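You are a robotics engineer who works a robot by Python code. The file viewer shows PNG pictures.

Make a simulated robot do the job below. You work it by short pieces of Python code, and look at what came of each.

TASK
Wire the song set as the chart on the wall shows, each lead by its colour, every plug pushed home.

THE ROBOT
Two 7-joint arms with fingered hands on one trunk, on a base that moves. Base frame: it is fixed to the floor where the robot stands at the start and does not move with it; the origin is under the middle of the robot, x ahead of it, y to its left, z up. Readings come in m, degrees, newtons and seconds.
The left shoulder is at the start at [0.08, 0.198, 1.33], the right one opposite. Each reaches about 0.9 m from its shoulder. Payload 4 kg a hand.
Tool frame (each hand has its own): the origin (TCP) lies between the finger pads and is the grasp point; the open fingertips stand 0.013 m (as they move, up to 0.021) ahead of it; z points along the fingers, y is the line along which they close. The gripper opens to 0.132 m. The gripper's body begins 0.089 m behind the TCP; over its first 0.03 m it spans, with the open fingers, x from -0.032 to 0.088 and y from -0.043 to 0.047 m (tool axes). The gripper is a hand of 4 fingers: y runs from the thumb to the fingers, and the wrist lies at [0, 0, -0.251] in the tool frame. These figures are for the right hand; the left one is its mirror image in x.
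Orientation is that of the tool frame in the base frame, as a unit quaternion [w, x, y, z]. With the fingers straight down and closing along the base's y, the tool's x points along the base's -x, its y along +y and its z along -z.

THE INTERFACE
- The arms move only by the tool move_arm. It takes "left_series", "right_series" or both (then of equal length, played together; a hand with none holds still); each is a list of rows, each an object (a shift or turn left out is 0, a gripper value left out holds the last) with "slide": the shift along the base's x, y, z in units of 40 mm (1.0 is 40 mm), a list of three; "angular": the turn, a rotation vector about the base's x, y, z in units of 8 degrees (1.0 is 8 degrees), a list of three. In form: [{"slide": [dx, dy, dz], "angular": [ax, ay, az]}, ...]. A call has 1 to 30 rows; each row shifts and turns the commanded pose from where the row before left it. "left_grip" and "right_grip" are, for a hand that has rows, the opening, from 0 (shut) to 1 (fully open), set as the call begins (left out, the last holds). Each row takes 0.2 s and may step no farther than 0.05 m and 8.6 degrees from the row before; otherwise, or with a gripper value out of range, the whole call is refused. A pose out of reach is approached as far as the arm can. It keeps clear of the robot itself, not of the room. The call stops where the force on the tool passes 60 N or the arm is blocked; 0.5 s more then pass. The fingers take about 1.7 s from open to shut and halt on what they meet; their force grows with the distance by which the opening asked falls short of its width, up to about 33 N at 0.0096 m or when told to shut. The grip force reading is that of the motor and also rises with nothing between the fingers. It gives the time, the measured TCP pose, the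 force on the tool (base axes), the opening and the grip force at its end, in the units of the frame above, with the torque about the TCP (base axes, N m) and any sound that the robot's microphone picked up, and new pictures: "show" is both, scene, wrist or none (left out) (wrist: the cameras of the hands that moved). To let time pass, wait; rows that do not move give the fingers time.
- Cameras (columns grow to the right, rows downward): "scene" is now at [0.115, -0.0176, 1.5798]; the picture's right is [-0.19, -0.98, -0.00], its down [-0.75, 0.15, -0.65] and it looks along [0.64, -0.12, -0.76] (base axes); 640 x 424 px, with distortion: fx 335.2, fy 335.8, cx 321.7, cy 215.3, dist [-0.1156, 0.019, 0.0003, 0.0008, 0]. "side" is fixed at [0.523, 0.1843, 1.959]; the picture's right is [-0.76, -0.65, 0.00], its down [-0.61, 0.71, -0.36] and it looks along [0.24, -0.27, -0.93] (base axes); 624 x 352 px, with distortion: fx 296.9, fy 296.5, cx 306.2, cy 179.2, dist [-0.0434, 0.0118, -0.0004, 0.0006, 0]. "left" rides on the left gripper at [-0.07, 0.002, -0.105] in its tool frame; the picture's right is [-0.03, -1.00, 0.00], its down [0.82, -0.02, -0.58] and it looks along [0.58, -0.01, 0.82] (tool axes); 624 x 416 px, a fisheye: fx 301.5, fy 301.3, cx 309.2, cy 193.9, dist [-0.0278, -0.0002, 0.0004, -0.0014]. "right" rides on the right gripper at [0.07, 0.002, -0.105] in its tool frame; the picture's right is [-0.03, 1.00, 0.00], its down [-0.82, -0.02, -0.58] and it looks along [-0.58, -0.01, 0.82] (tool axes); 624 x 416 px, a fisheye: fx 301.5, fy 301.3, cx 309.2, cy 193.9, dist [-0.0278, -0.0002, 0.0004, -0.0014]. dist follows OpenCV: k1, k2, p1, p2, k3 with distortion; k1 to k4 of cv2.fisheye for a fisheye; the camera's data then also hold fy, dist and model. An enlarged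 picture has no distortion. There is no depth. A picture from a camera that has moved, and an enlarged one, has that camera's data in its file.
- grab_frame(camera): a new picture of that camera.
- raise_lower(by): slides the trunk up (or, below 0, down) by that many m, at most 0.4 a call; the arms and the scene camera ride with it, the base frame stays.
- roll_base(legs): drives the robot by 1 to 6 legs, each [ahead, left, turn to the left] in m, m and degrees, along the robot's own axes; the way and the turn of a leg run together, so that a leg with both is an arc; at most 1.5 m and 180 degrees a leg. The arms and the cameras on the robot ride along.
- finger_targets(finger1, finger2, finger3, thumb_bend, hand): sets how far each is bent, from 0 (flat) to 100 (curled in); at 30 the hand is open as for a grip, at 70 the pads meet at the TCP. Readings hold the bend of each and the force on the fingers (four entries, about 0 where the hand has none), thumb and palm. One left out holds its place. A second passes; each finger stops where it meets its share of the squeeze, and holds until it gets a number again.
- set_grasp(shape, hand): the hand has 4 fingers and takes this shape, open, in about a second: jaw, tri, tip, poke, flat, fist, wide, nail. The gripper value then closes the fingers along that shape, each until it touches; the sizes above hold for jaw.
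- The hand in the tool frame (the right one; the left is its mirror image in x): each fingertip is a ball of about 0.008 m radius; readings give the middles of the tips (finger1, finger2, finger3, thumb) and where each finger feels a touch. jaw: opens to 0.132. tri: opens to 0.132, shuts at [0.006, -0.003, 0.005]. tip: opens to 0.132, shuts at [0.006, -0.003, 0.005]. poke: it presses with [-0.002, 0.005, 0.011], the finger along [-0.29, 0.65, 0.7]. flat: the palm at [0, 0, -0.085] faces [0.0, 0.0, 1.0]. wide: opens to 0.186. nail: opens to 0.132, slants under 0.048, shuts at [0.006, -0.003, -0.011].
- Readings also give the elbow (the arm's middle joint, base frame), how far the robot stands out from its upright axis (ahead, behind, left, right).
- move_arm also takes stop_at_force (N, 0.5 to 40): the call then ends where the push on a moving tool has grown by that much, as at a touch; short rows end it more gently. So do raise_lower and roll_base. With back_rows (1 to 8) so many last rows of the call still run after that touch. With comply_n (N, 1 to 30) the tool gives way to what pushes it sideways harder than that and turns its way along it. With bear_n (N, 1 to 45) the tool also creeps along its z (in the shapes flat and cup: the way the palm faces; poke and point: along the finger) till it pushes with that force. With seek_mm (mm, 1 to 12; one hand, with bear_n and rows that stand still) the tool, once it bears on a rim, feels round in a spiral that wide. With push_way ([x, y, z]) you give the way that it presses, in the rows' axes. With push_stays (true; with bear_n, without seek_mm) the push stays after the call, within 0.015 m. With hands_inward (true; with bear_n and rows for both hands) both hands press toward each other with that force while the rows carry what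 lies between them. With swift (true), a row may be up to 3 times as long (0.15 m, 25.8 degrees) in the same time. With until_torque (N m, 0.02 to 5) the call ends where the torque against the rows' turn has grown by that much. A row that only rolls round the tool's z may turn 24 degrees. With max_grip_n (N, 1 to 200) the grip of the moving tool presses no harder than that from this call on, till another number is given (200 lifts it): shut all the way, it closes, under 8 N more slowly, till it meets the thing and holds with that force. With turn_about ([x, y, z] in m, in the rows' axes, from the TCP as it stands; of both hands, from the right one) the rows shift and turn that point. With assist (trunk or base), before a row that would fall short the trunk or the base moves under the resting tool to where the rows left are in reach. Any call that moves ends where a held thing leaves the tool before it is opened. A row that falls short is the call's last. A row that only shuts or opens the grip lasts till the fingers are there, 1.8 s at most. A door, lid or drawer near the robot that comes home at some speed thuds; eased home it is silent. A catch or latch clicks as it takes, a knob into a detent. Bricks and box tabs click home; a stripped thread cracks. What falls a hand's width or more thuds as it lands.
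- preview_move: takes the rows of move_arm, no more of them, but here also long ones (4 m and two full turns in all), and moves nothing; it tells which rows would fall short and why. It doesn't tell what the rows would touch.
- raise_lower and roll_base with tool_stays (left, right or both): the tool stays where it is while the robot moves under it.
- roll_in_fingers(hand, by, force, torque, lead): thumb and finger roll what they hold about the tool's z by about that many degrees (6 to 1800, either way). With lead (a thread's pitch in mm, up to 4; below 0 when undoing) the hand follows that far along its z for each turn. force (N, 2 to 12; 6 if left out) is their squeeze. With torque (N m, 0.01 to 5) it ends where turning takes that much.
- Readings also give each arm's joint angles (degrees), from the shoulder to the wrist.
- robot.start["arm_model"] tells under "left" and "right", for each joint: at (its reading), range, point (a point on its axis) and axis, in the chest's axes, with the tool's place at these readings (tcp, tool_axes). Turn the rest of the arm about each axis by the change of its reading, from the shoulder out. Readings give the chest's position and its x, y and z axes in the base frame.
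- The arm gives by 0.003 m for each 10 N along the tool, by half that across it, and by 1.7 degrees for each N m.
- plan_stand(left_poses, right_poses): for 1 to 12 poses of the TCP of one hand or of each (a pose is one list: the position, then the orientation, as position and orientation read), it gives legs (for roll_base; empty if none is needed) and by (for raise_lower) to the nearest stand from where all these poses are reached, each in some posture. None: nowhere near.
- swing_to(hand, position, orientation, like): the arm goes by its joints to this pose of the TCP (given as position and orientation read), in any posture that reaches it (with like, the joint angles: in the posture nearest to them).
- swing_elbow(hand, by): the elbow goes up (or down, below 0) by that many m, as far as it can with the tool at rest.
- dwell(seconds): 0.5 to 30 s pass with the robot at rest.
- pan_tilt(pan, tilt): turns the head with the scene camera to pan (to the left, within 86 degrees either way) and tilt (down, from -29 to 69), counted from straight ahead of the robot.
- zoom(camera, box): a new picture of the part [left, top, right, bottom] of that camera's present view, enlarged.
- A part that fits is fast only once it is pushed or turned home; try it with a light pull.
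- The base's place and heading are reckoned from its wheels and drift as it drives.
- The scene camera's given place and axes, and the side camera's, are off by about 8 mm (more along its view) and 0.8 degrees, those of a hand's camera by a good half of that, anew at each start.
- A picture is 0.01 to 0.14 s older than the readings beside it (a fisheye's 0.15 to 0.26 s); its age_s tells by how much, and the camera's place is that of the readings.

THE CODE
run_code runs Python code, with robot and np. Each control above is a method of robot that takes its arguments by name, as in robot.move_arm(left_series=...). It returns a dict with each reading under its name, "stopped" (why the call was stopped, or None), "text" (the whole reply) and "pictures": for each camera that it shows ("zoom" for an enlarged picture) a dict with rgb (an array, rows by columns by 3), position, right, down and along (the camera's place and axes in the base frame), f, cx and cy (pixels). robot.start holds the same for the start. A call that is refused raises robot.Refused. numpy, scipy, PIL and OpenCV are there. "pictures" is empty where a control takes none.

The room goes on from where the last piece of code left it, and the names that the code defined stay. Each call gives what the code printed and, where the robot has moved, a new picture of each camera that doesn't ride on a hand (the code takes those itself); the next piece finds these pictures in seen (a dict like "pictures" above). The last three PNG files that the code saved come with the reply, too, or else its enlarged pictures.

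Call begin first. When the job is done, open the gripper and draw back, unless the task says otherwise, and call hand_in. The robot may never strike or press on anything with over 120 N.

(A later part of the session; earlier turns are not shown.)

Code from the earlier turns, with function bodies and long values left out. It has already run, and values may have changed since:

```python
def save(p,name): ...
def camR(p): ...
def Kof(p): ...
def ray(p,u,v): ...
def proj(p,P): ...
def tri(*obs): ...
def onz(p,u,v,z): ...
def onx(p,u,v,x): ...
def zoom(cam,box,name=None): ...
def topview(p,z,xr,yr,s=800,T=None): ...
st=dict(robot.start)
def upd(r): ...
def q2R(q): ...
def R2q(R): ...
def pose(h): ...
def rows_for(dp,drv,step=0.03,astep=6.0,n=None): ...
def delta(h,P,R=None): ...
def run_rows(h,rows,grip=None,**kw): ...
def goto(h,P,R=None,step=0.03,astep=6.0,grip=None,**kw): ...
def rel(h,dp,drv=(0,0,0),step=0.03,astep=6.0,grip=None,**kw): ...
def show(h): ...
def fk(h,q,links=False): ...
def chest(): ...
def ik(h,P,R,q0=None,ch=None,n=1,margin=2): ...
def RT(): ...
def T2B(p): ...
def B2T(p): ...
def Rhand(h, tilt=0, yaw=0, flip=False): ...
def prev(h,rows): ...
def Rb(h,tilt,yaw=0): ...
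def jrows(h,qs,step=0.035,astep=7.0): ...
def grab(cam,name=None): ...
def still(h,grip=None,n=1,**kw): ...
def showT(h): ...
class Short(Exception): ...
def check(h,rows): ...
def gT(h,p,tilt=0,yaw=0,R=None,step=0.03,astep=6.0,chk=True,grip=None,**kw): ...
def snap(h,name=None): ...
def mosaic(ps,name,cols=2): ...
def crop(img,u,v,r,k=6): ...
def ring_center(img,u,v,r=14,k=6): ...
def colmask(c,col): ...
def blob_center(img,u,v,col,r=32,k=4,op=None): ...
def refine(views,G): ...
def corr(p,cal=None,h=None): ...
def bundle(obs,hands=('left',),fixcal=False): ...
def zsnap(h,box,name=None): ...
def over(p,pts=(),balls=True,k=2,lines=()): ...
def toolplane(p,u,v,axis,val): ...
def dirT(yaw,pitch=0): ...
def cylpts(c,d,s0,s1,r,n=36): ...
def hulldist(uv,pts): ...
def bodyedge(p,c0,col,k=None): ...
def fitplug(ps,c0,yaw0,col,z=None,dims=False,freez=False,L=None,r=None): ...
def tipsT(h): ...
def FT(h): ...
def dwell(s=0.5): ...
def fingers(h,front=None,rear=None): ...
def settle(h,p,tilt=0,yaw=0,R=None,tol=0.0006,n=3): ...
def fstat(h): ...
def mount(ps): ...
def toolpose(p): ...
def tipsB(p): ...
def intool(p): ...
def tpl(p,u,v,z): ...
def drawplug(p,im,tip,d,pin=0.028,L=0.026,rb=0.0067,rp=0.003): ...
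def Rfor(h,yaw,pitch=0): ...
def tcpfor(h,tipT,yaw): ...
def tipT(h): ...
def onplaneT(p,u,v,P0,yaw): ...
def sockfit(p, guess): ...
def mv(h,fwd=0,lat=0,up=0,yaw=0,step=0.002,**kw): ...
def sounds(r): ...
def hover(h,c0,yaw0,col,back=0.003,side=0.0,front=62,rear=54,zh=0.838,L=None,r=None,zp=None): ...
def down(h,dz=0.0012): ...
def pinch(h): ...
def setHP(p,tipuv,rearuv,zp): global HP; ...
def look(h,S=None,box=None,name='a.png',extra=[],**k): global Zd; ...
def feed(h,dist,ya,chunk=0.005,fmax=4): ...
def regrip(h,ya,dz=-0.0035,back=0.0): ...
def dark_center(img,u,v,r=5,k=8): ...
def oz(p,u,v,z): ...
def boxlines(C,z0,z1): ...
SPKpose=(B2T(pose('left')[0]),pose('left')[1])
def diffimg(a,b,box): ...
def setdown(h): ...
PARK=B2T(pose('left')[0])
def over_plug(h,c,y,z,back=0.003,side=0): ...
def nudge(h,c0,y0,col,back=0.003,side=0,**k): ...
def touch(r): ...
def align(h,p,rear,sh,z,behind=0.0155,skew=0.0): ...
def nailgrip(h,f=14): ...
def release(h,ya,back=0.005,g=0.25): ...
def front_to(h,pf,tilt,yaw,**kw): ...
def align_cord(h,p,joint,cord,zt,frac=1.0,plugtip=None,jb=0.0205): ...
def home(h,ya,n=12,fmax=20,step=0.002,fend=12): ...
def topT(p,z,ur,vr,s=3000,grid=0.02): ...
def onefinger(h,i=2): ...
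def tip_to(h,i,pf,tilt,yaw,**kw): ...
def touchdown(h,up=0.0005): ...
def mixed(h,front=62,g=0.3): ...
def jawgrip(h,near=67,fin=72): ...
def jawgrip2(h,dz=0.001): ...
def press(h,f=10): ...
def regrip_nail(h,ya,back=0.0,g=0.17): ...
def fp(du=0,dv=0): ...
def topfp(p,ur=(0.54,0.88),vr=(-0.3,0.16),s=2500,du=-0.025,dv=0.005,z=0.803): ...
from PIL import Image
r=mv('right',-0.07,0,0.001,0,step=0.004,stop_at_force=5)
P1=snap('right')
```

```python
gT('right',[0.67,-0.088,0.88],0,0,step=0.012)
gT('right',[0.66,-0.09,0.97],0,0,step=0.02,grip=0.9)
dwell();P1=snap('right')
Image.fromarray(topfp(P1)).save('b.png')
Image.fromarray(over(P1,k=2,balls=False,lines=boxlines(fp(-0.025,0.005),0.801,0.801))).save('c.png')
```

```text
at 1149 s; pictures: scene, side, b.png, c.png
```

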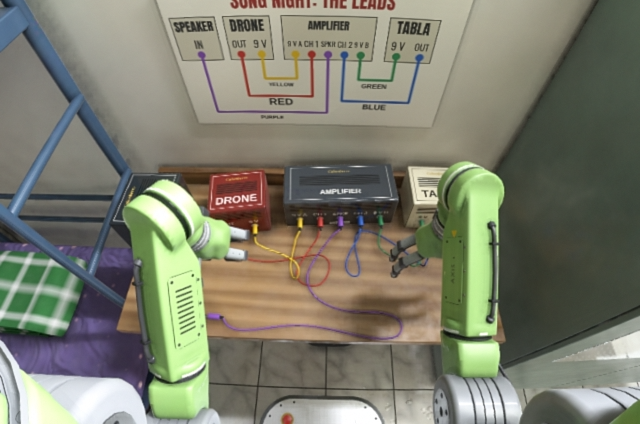

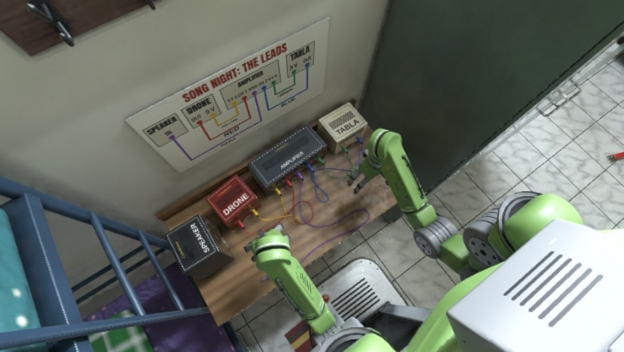

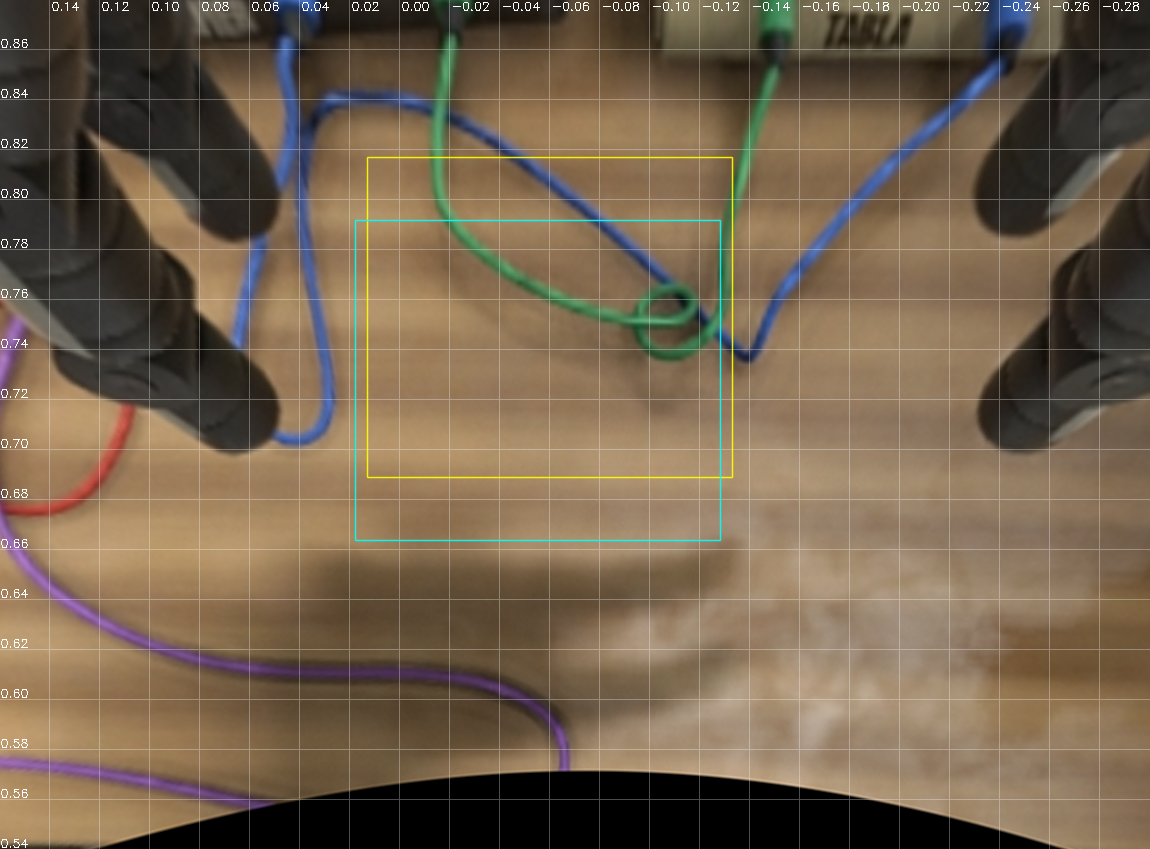

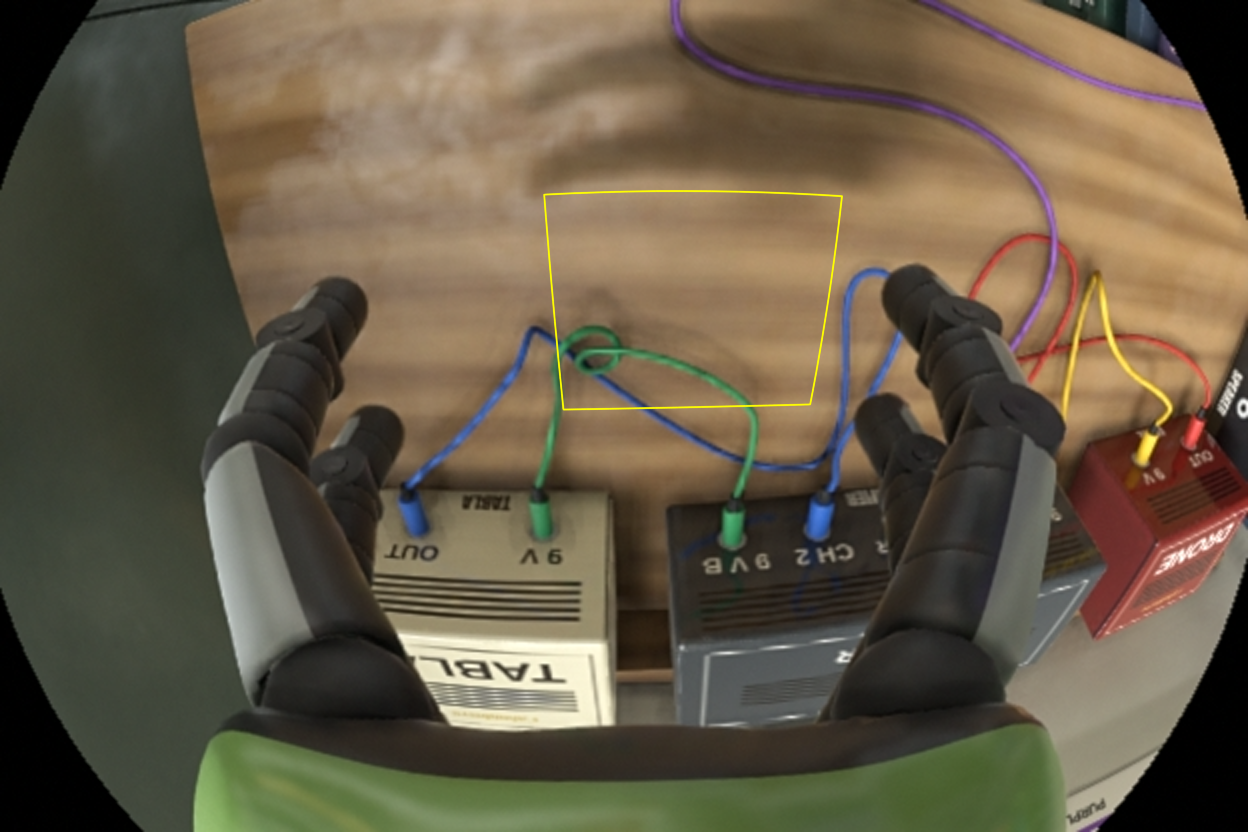

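```python
gT('right',[0.60,-0.22,0.98],20,0,step=0.025,grip=0.3)
onefinger('left',2)
tip_to('left',2,[0.655,0.085,0.90],0,0,step=0.025)
tip_to('left',2,[0.655,0.085,0.83],0,0,step=0.008,stop_at_force=4)
dwell();print(tipsT('left'))
P1=snap('left')
Image.fromarray(over(P1,k=2,balls=True)).save('c.png')
```

```text
[[-0.0175, 0.027, -0.0096], [0.0175, 0.0282, -0.0109], [0.0186, -0.0136, 0.0053], [-0.0176, -0.0283, -0.0105]]
[[0.6195 0.0423 0.8444]
 [0.6545 0.041  0.8457]
 [0.6557 0.0839 0.8304]
 [0.6195 0.0976 0.8453]]
at 1163 s; pictures: scene, side, c.png
```

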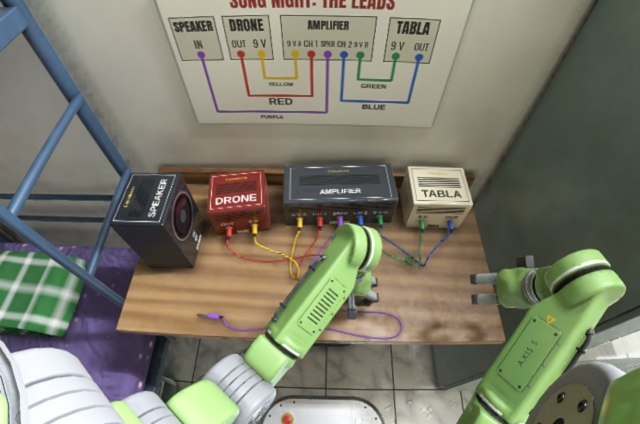

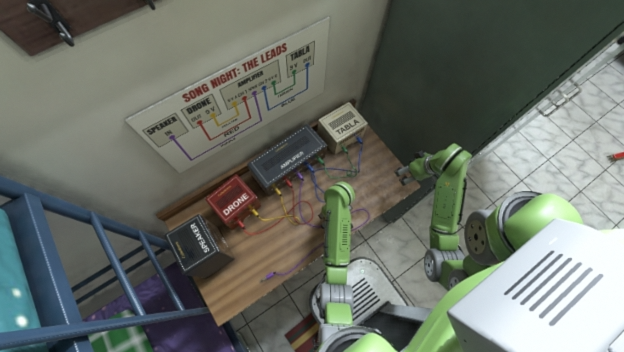

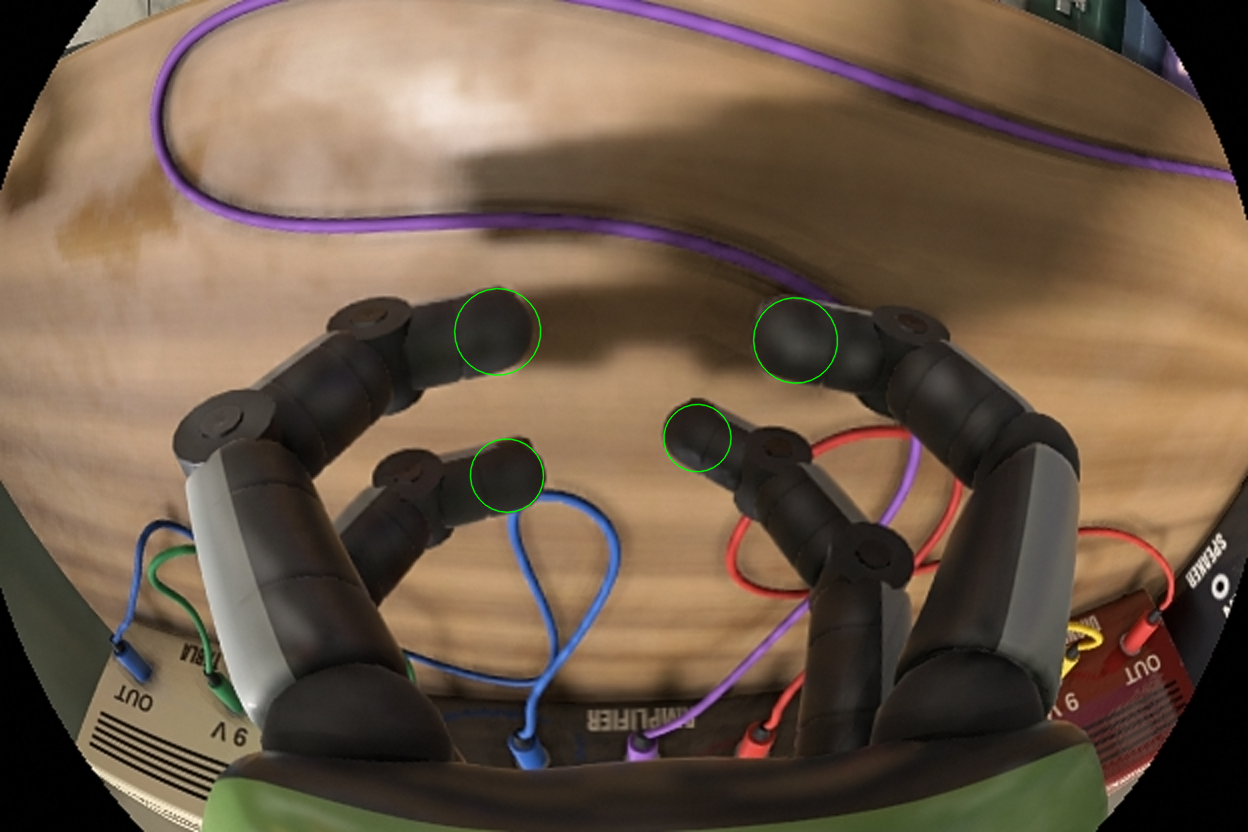

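```python
touchdown('left',0.0010)
r=mv('left',-0.012,0.13,0,0,step=0.005,stop_at_force=6);dwell();print(r['stopped'],tipsT('left')[2],FT('left'))
P1=snap('left')
Image.fromarray(over(P1,k=2,balls=False)).save('c.png')
```

```text
STOPPED: stopped in row 16 (left hand): the force on the tool changed by as much as was asked; the commanded pose now lies on the row's line, as far along as the tool got
tips z [0.8249 0.8262 0.8104 0.8258] [ 1.   0.5 -0.5]
None [0.6445 0.2106 0.8118] [ 0.5 -0.9  0.7]
at 1174 s; pictures: scene, side, c.png
```

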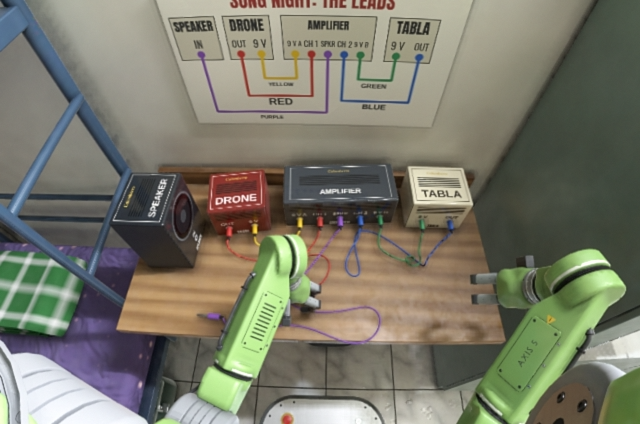

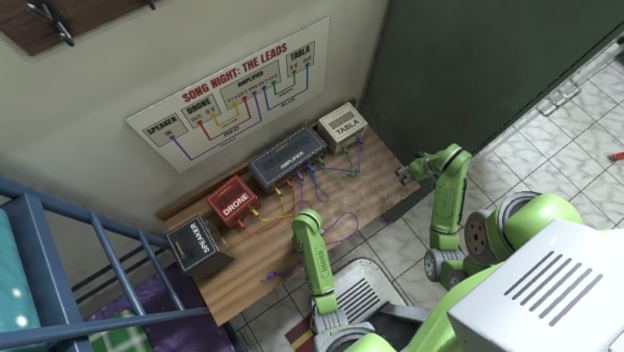

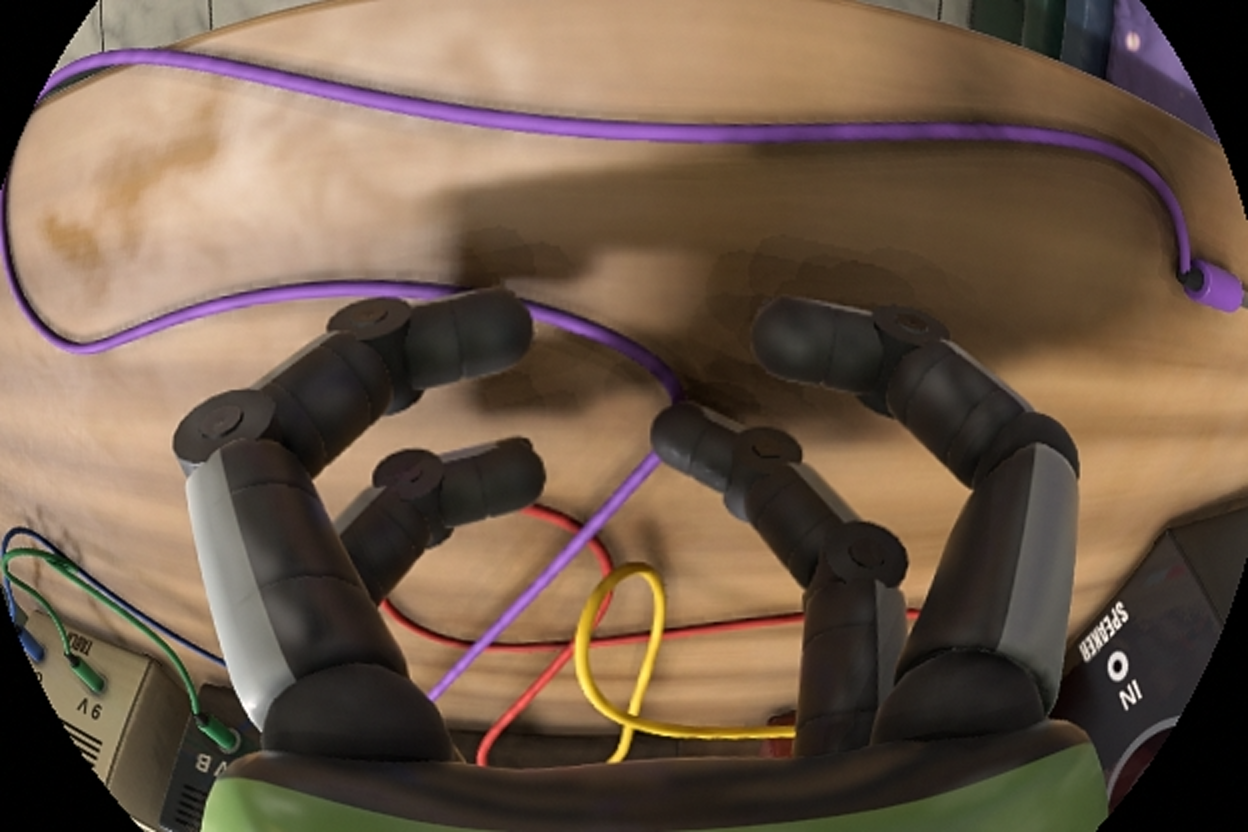

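```python
r=mv('left',0.0,0.10,-0.001,0,step=0.005,stop_at_force=5);dwell();print(r['stopped'],tipsT('left')[2],FT('left'))
P1=snap('left')
Image.fromarray(over(P1,k=2,balls=False)).save('c.png')
```

```text
None [0.6428 0.3142 0.8099] [-0.4 -0.   0.5]
at 1179 s; pictures: scene, side, c.png
```

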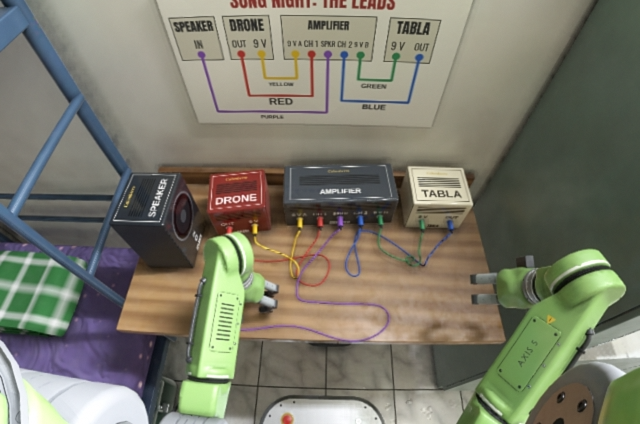

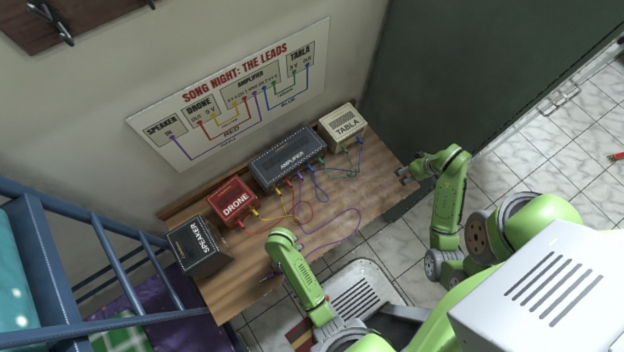

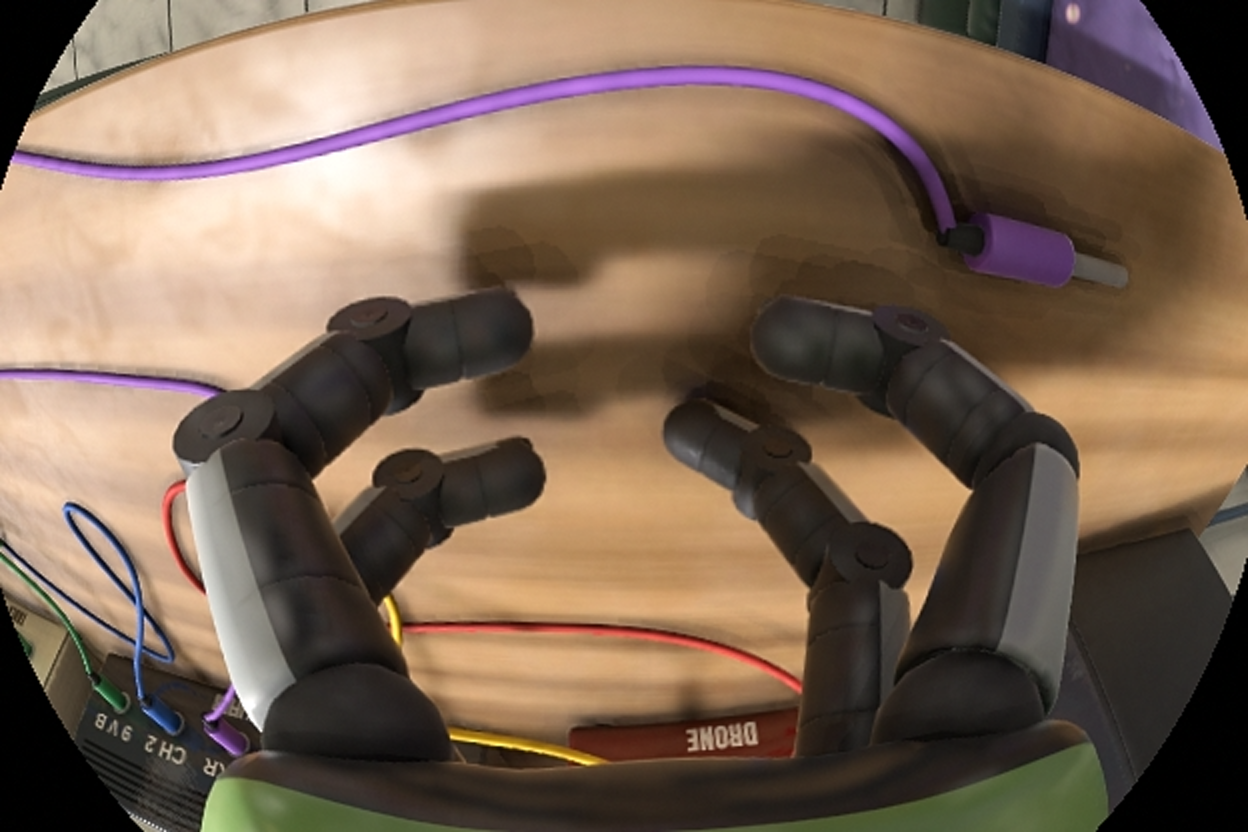

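```python
rel('left',[0,0,0.06],step=0.012)
tip_to('left',2,[0.662,0.16,0.88],0,0,step=0.02)
dwell();P1=snap('left')
Image.fromarray(topfp(P1,ur=(0.52,0.80),vr=(-0.1,0.36))).save('b.png')
Image.fromarray(over(P1,k=2,balls=False,pts=[[0.662,0.16,0.801]])).save('c.png')
```

```text
at 1184 s; pictures: scene, side, b.png, c.png
```

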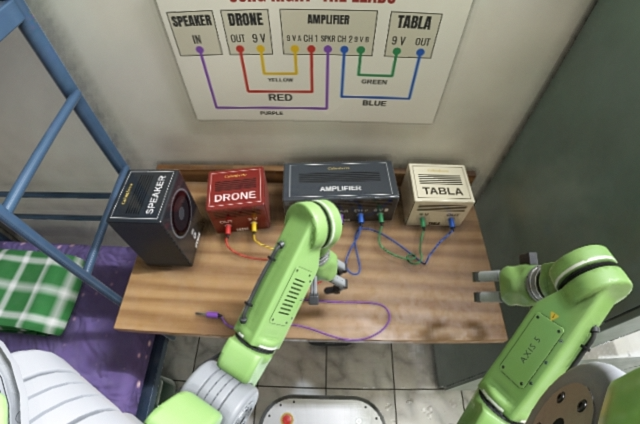

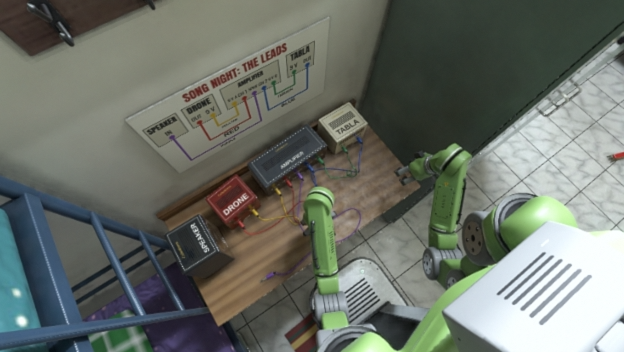

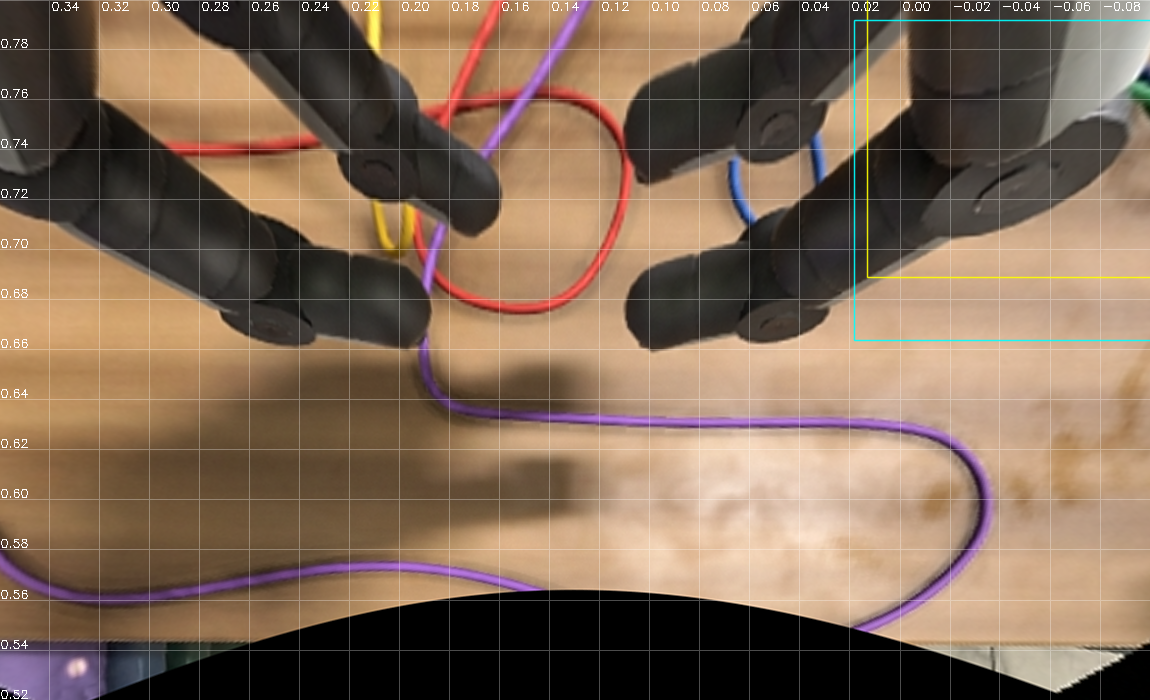

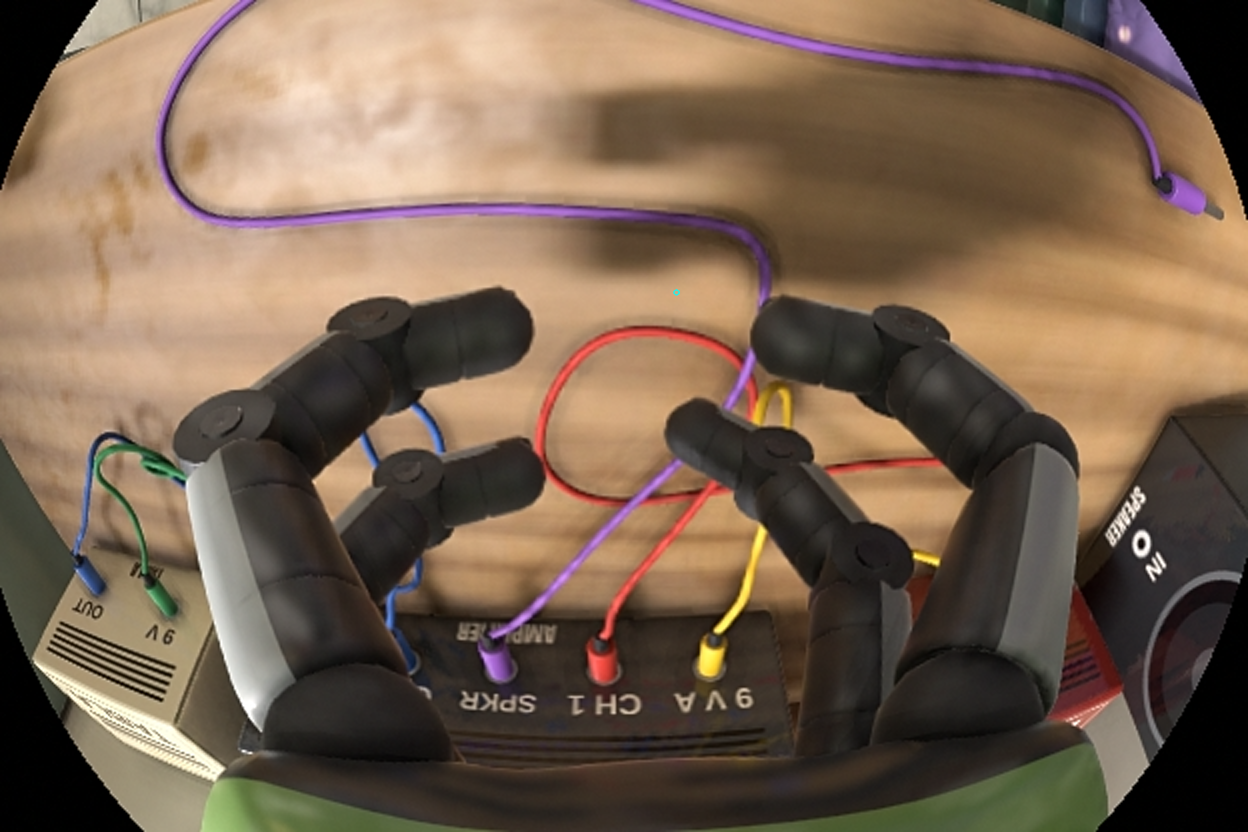

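```python
onefinger('left',1)
tip_to('left',1,[0.654,0.160,0.83],0,0,step=0.008,stop_at_force=4)
touchdown('left',0.0002)
r=mv('left',-0.004,0.075,0,0,step=0.004,bear_n=2.0);dwell();print(r['stopped'],tipsT('left')[1],FT('left'))
P1=snap('left')
Image.fromarray(over(P1,k=2,balls=False)).save('c.png')
```

```text
[[-0.0176, 0.0275, -0.011], [0.0179, 0.0154, 0.0047], [0.0183, -0.0276, -0.0107], [-0.0184, -0.028, -0.0111]]
STOPPED: stopped in row 16 (left hand): the force on the tool changed by as much as was asked; the commanded pose now lies on the row's line, as far along as the tool got
tips z [0.8258 0.8105 0.8255 0.8259] [-0.7 -0.8 -0.1]
None [0.6541 0.2186 0.8125] [ 8.3 -7.6  4.1]
at 1202 s; pictures: scene, side, c.png
```

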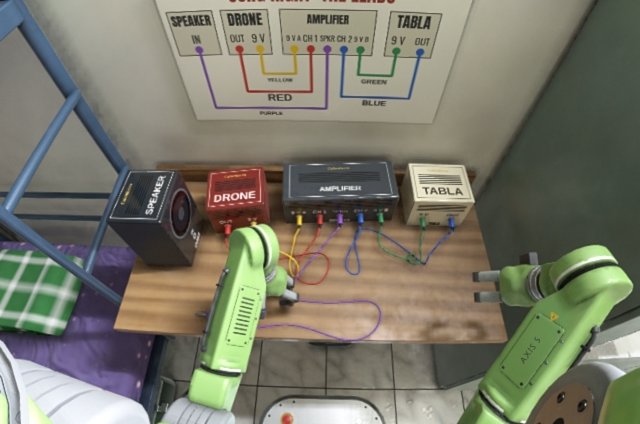

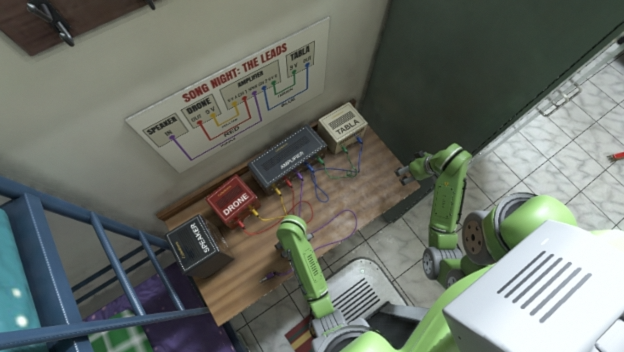

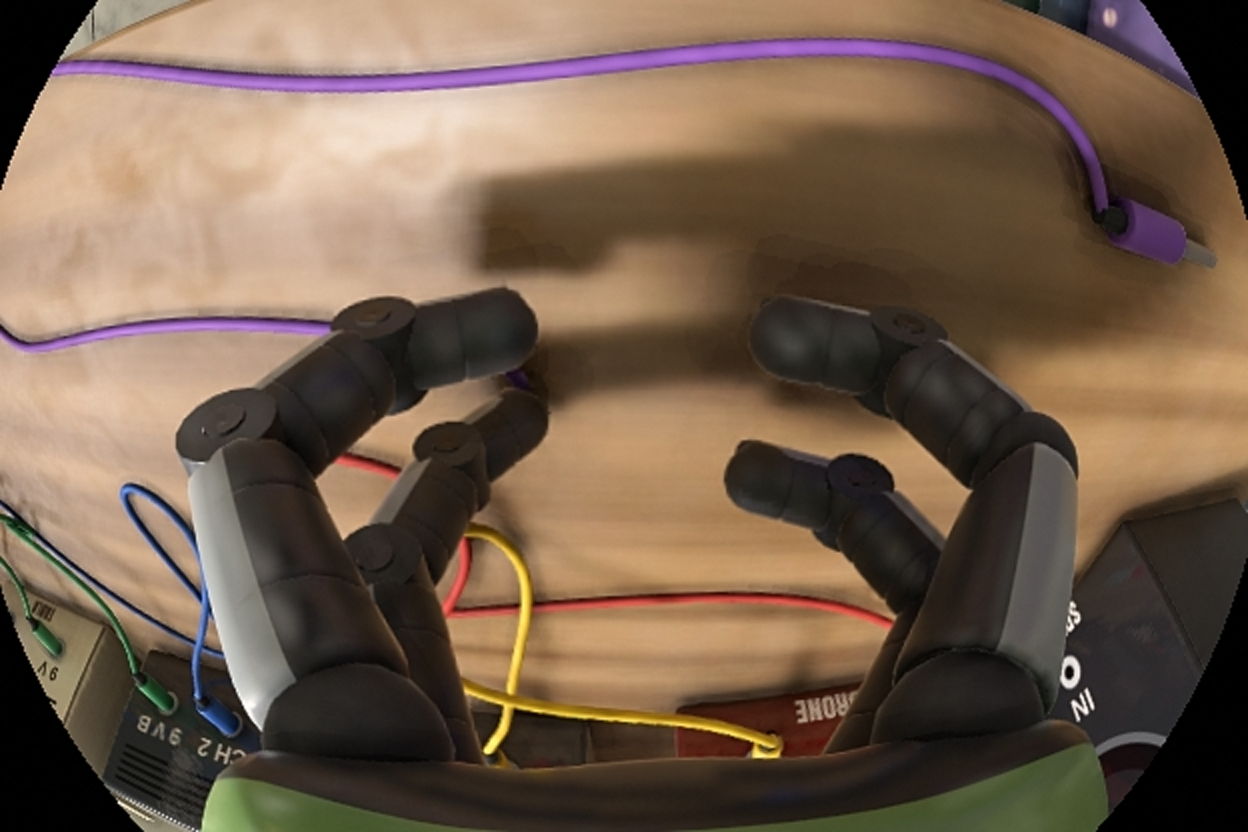

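```python
mv('left',0.0,-0.025,0.002,0,step=0.005);dwell();print(FT('left'))
rel('left',[0,0,0.05],step=0.01);dwell();print(FT('left'))
still('left',0.9,n=4)
gT('left',[0.74,0.085,0.93],0,0,step=0.02);dwell()
Z=zsnap('left',[230,220,400,350])
P1=snap('left');Image.fromarray(over(P1,k=2,balls=False)).save('c.png');save(Z,'b.png')
```

```text
[ 0.   0.2 -0.3]
[0.3 0.6 1.2]
at 1211 s; pictures: scene, side, c.png, b.png
```

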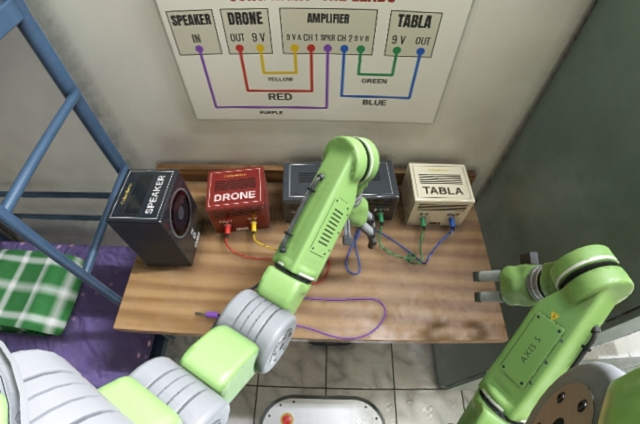

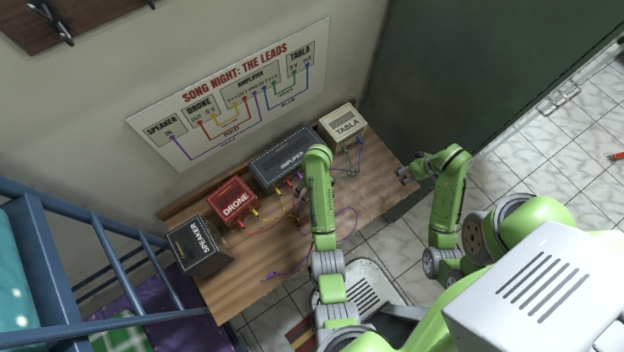

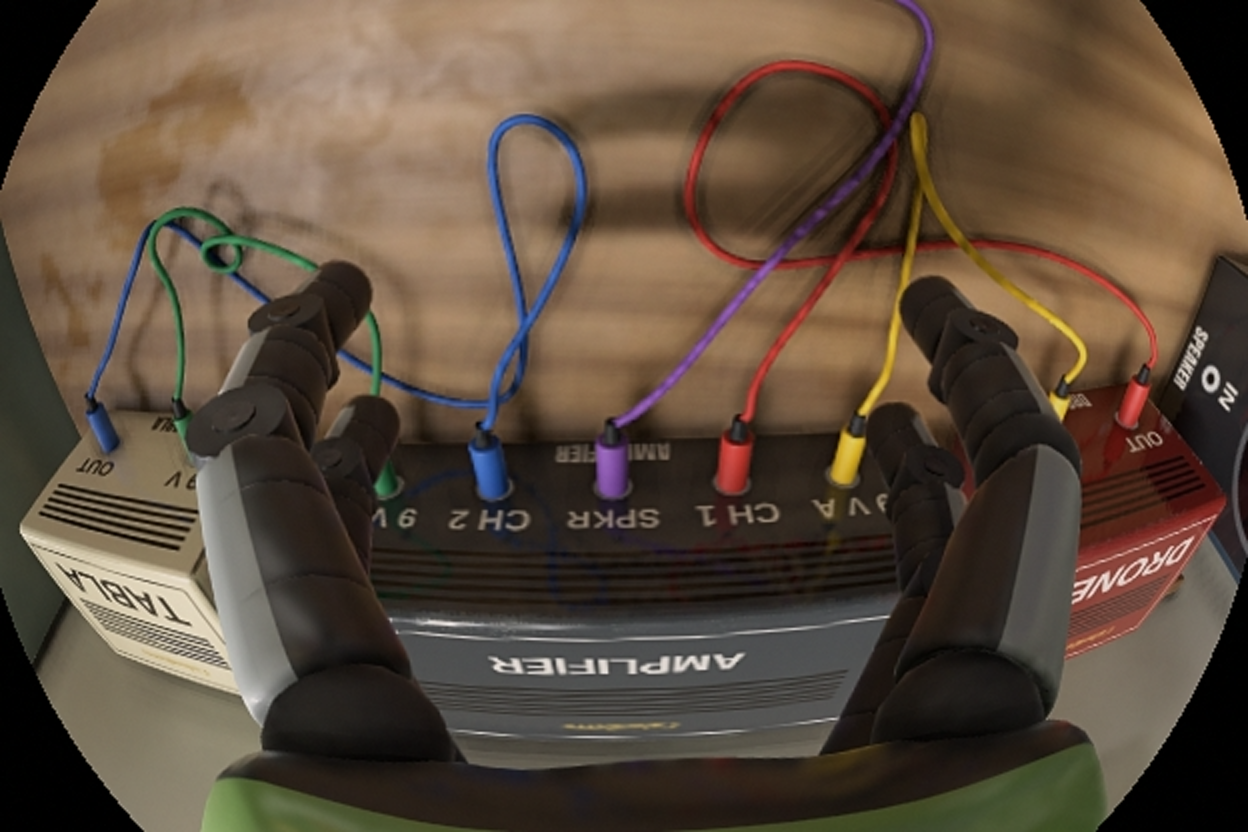

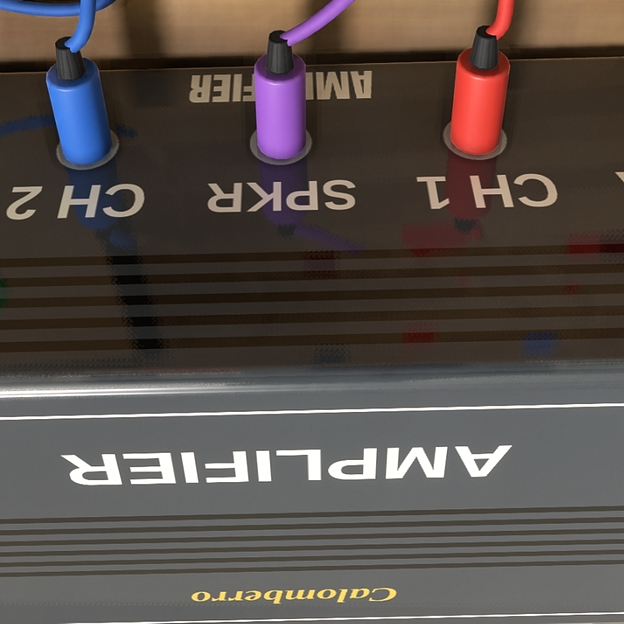

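```python
print(SPKpose,PARK)
gT('left',[0.68,0.20,1.06],10,0,step=0.025)
print(st['chest_position'] if 'chest_position' in st else [k for k in st if 'chest' in k])
showT('left');showT('right')
```

```text
(array([ 0.7538, -0.0606,  0.9907]), array([[-0.2392, -0.9662, -0.0959],
       [-0.9056,  0.2576, -0.3369],
       [ 0.3503,  0.0062, -0.9366]])) [0.7921 0.5331 0.9918]
['chest position', 'chest axes']
left pT [0.6803 0.2003 1.0611] zT [ 0.1752 -0.0036 -0.9845] xT [ 0.9845 -0.0058  0.1753] FT [-0.2  0.4  0.3] w 0.1186 q [-19.4, -30.4, 85.4, 73.2, 101.2, 165.0, 32.3] chest 1.36
right pT [ 0.5996 -0.2198  0.9809] zT [ 0.3429 -0.0087 -0.9393] xT [-0.9394 -0.0005 -0.3429] FT [-0.4  0.3 -1. ] w 0.038 q [35.3, -29.7, 39.2, 119.4, 133.7, 145.8, 2.3] chest 1.36
at 1213 s; pictures: scene, side
```

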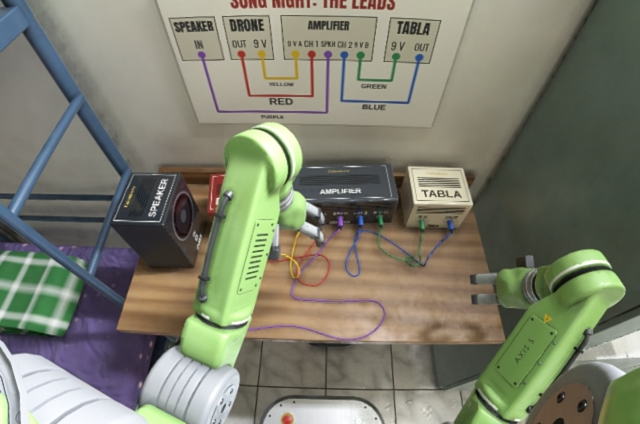

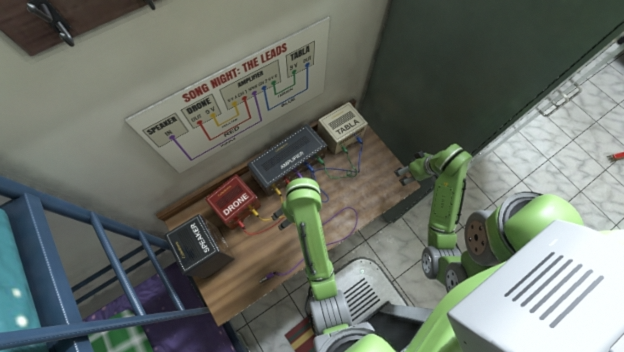

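```python
upd(robot.raise_lower(by=1.428-st['chest position'][2]))
upd(robot.set_grasp(shape='wide',hand='left'));still('left',0.85,n=4)
def elb(h): return B2T(np.array(st[h+'_elbow']))
gT('left',[0.70,0.40,1.09],20,0,step=0.02);showT('left');print(elb('left'))
gT('left',[0.745,0.50,1.075],20,0,step=0.015,stop_at_force=8);showT('left');print(elb('left'))
P1=snap('left');Image.fromarray(over(P1,k=2,balls=False)).save('c.png')
```

```text
left pT [0.7009 0.4    1.0912] zT [ 0.3396  0.0019 -0.9406] xT [0.9405 0.005  0.3396] FT [-0.5 -0.6 -0.3] w 0.1563 q [16.2, -31.8, 68.7, 90.0, 133.6, 137.3, 24.9] chest 1.43
[0.3603 0.3262 1.1751]
left pT [0.7438 0.5002 1.0753] zT [ 0.3421 -0.0028 -0.9396] xT [ 0.9396 -0.0005  0.3421] FT [-0.4 -0.2  0. ] w 0.1563 q [28.9, -14.8, 62.9, 73.8, 142.3, 130.8, 17.6] chest 1.427
[0.4112 0.3651 1.182 ]
at 1225 s; pictures: scene, side, c.png
```

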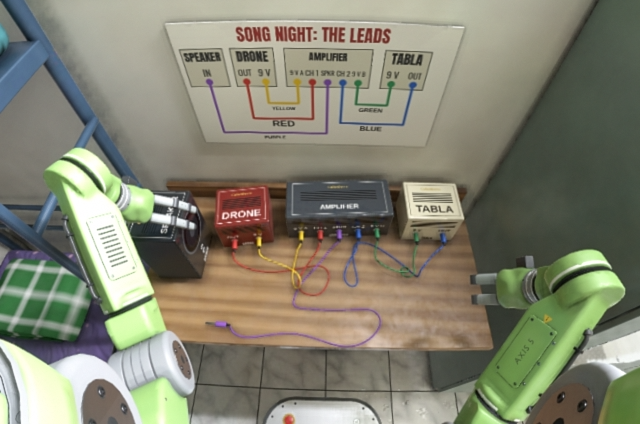

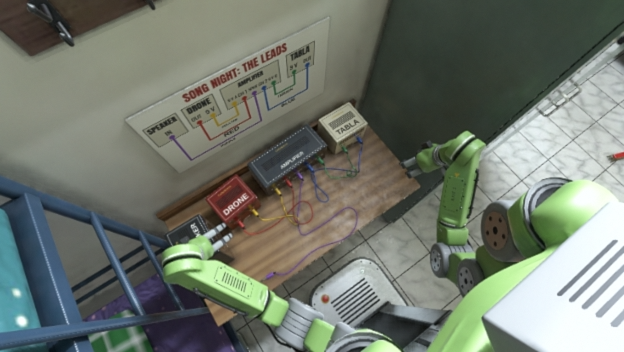

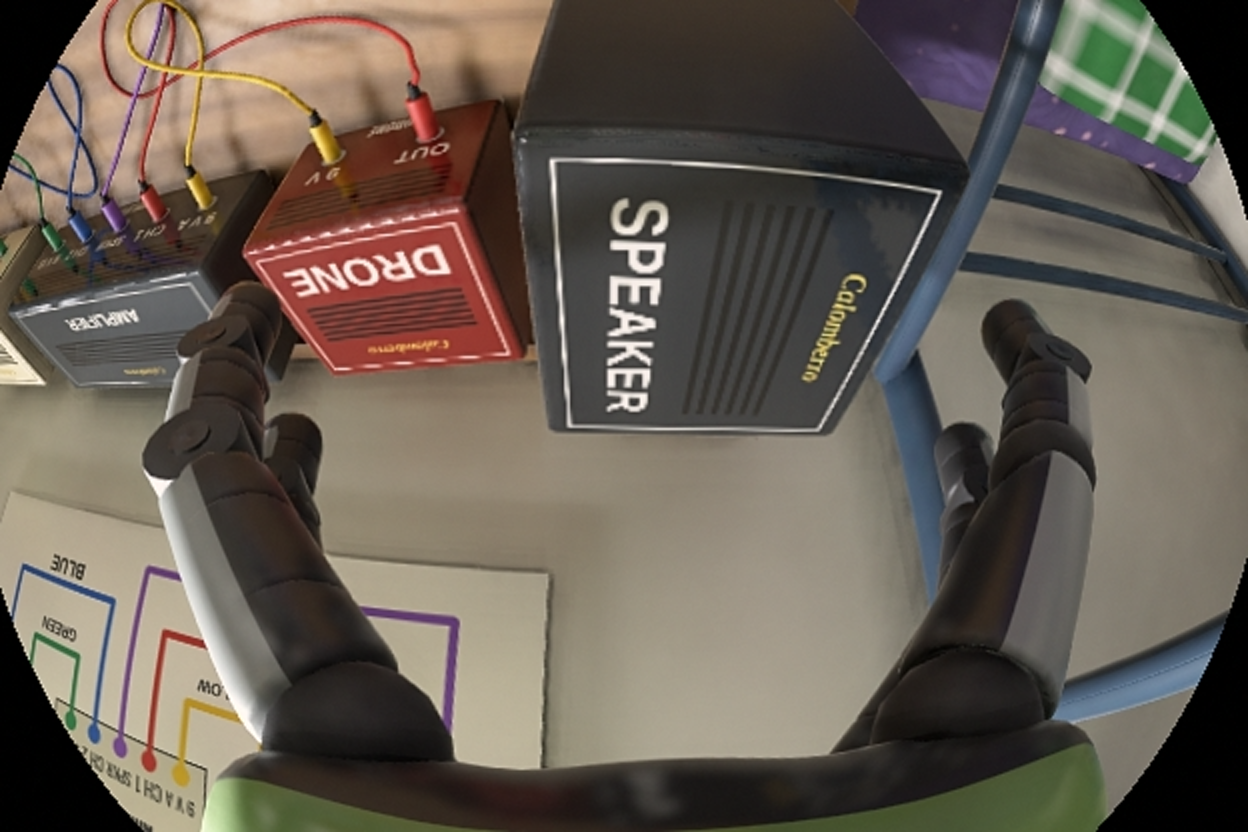

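```python
C=np.array([oz(P1,u/2,v/2,1.015) for u,v in[(519,130),(965,165),(832,436),(550,432)]]);print(C,C.mean(0))
gT('left',[0.775,0.533,1.05],20,0,step=0.008,stop_at_force=6);dwell();showT('left');print(elb('left'));print(tipsT('left'))
P1=snap('left');Image.fromarray(over(P1,k=2,balls=False)).save('c.png')
```

```text
[[0.7185 0.47   1.015 ]
 [0.7179 0.5938 1.015 ]
 [0.8681 0.5963 1.015 ]
 [0.8672 0.4677 1.015 ]] [0.7929 0.532  1.015 ]
left pT [0.7756 0.5319 1.0484] zT [ 0.3421 -0.0028 -0.9396] xT [ 0.9396 -0.0005  0.3421] FT [-0.3  0.  -0.3] w 0.1563 q [30.7, -4.8, 54.8, 66.6, 147.7, 122.9, 20.1] chest 1.427
[0.4385 0.3885 1.1804]
[[0.7574 0.4447 1.0451]
 [0.7912 0.4449 1.0572]
 [0.7917 0.6188 1.0568]
 [0.7577 0.6188 1.0448]]
at 1228 s; pictures: scene, side, c.png
```

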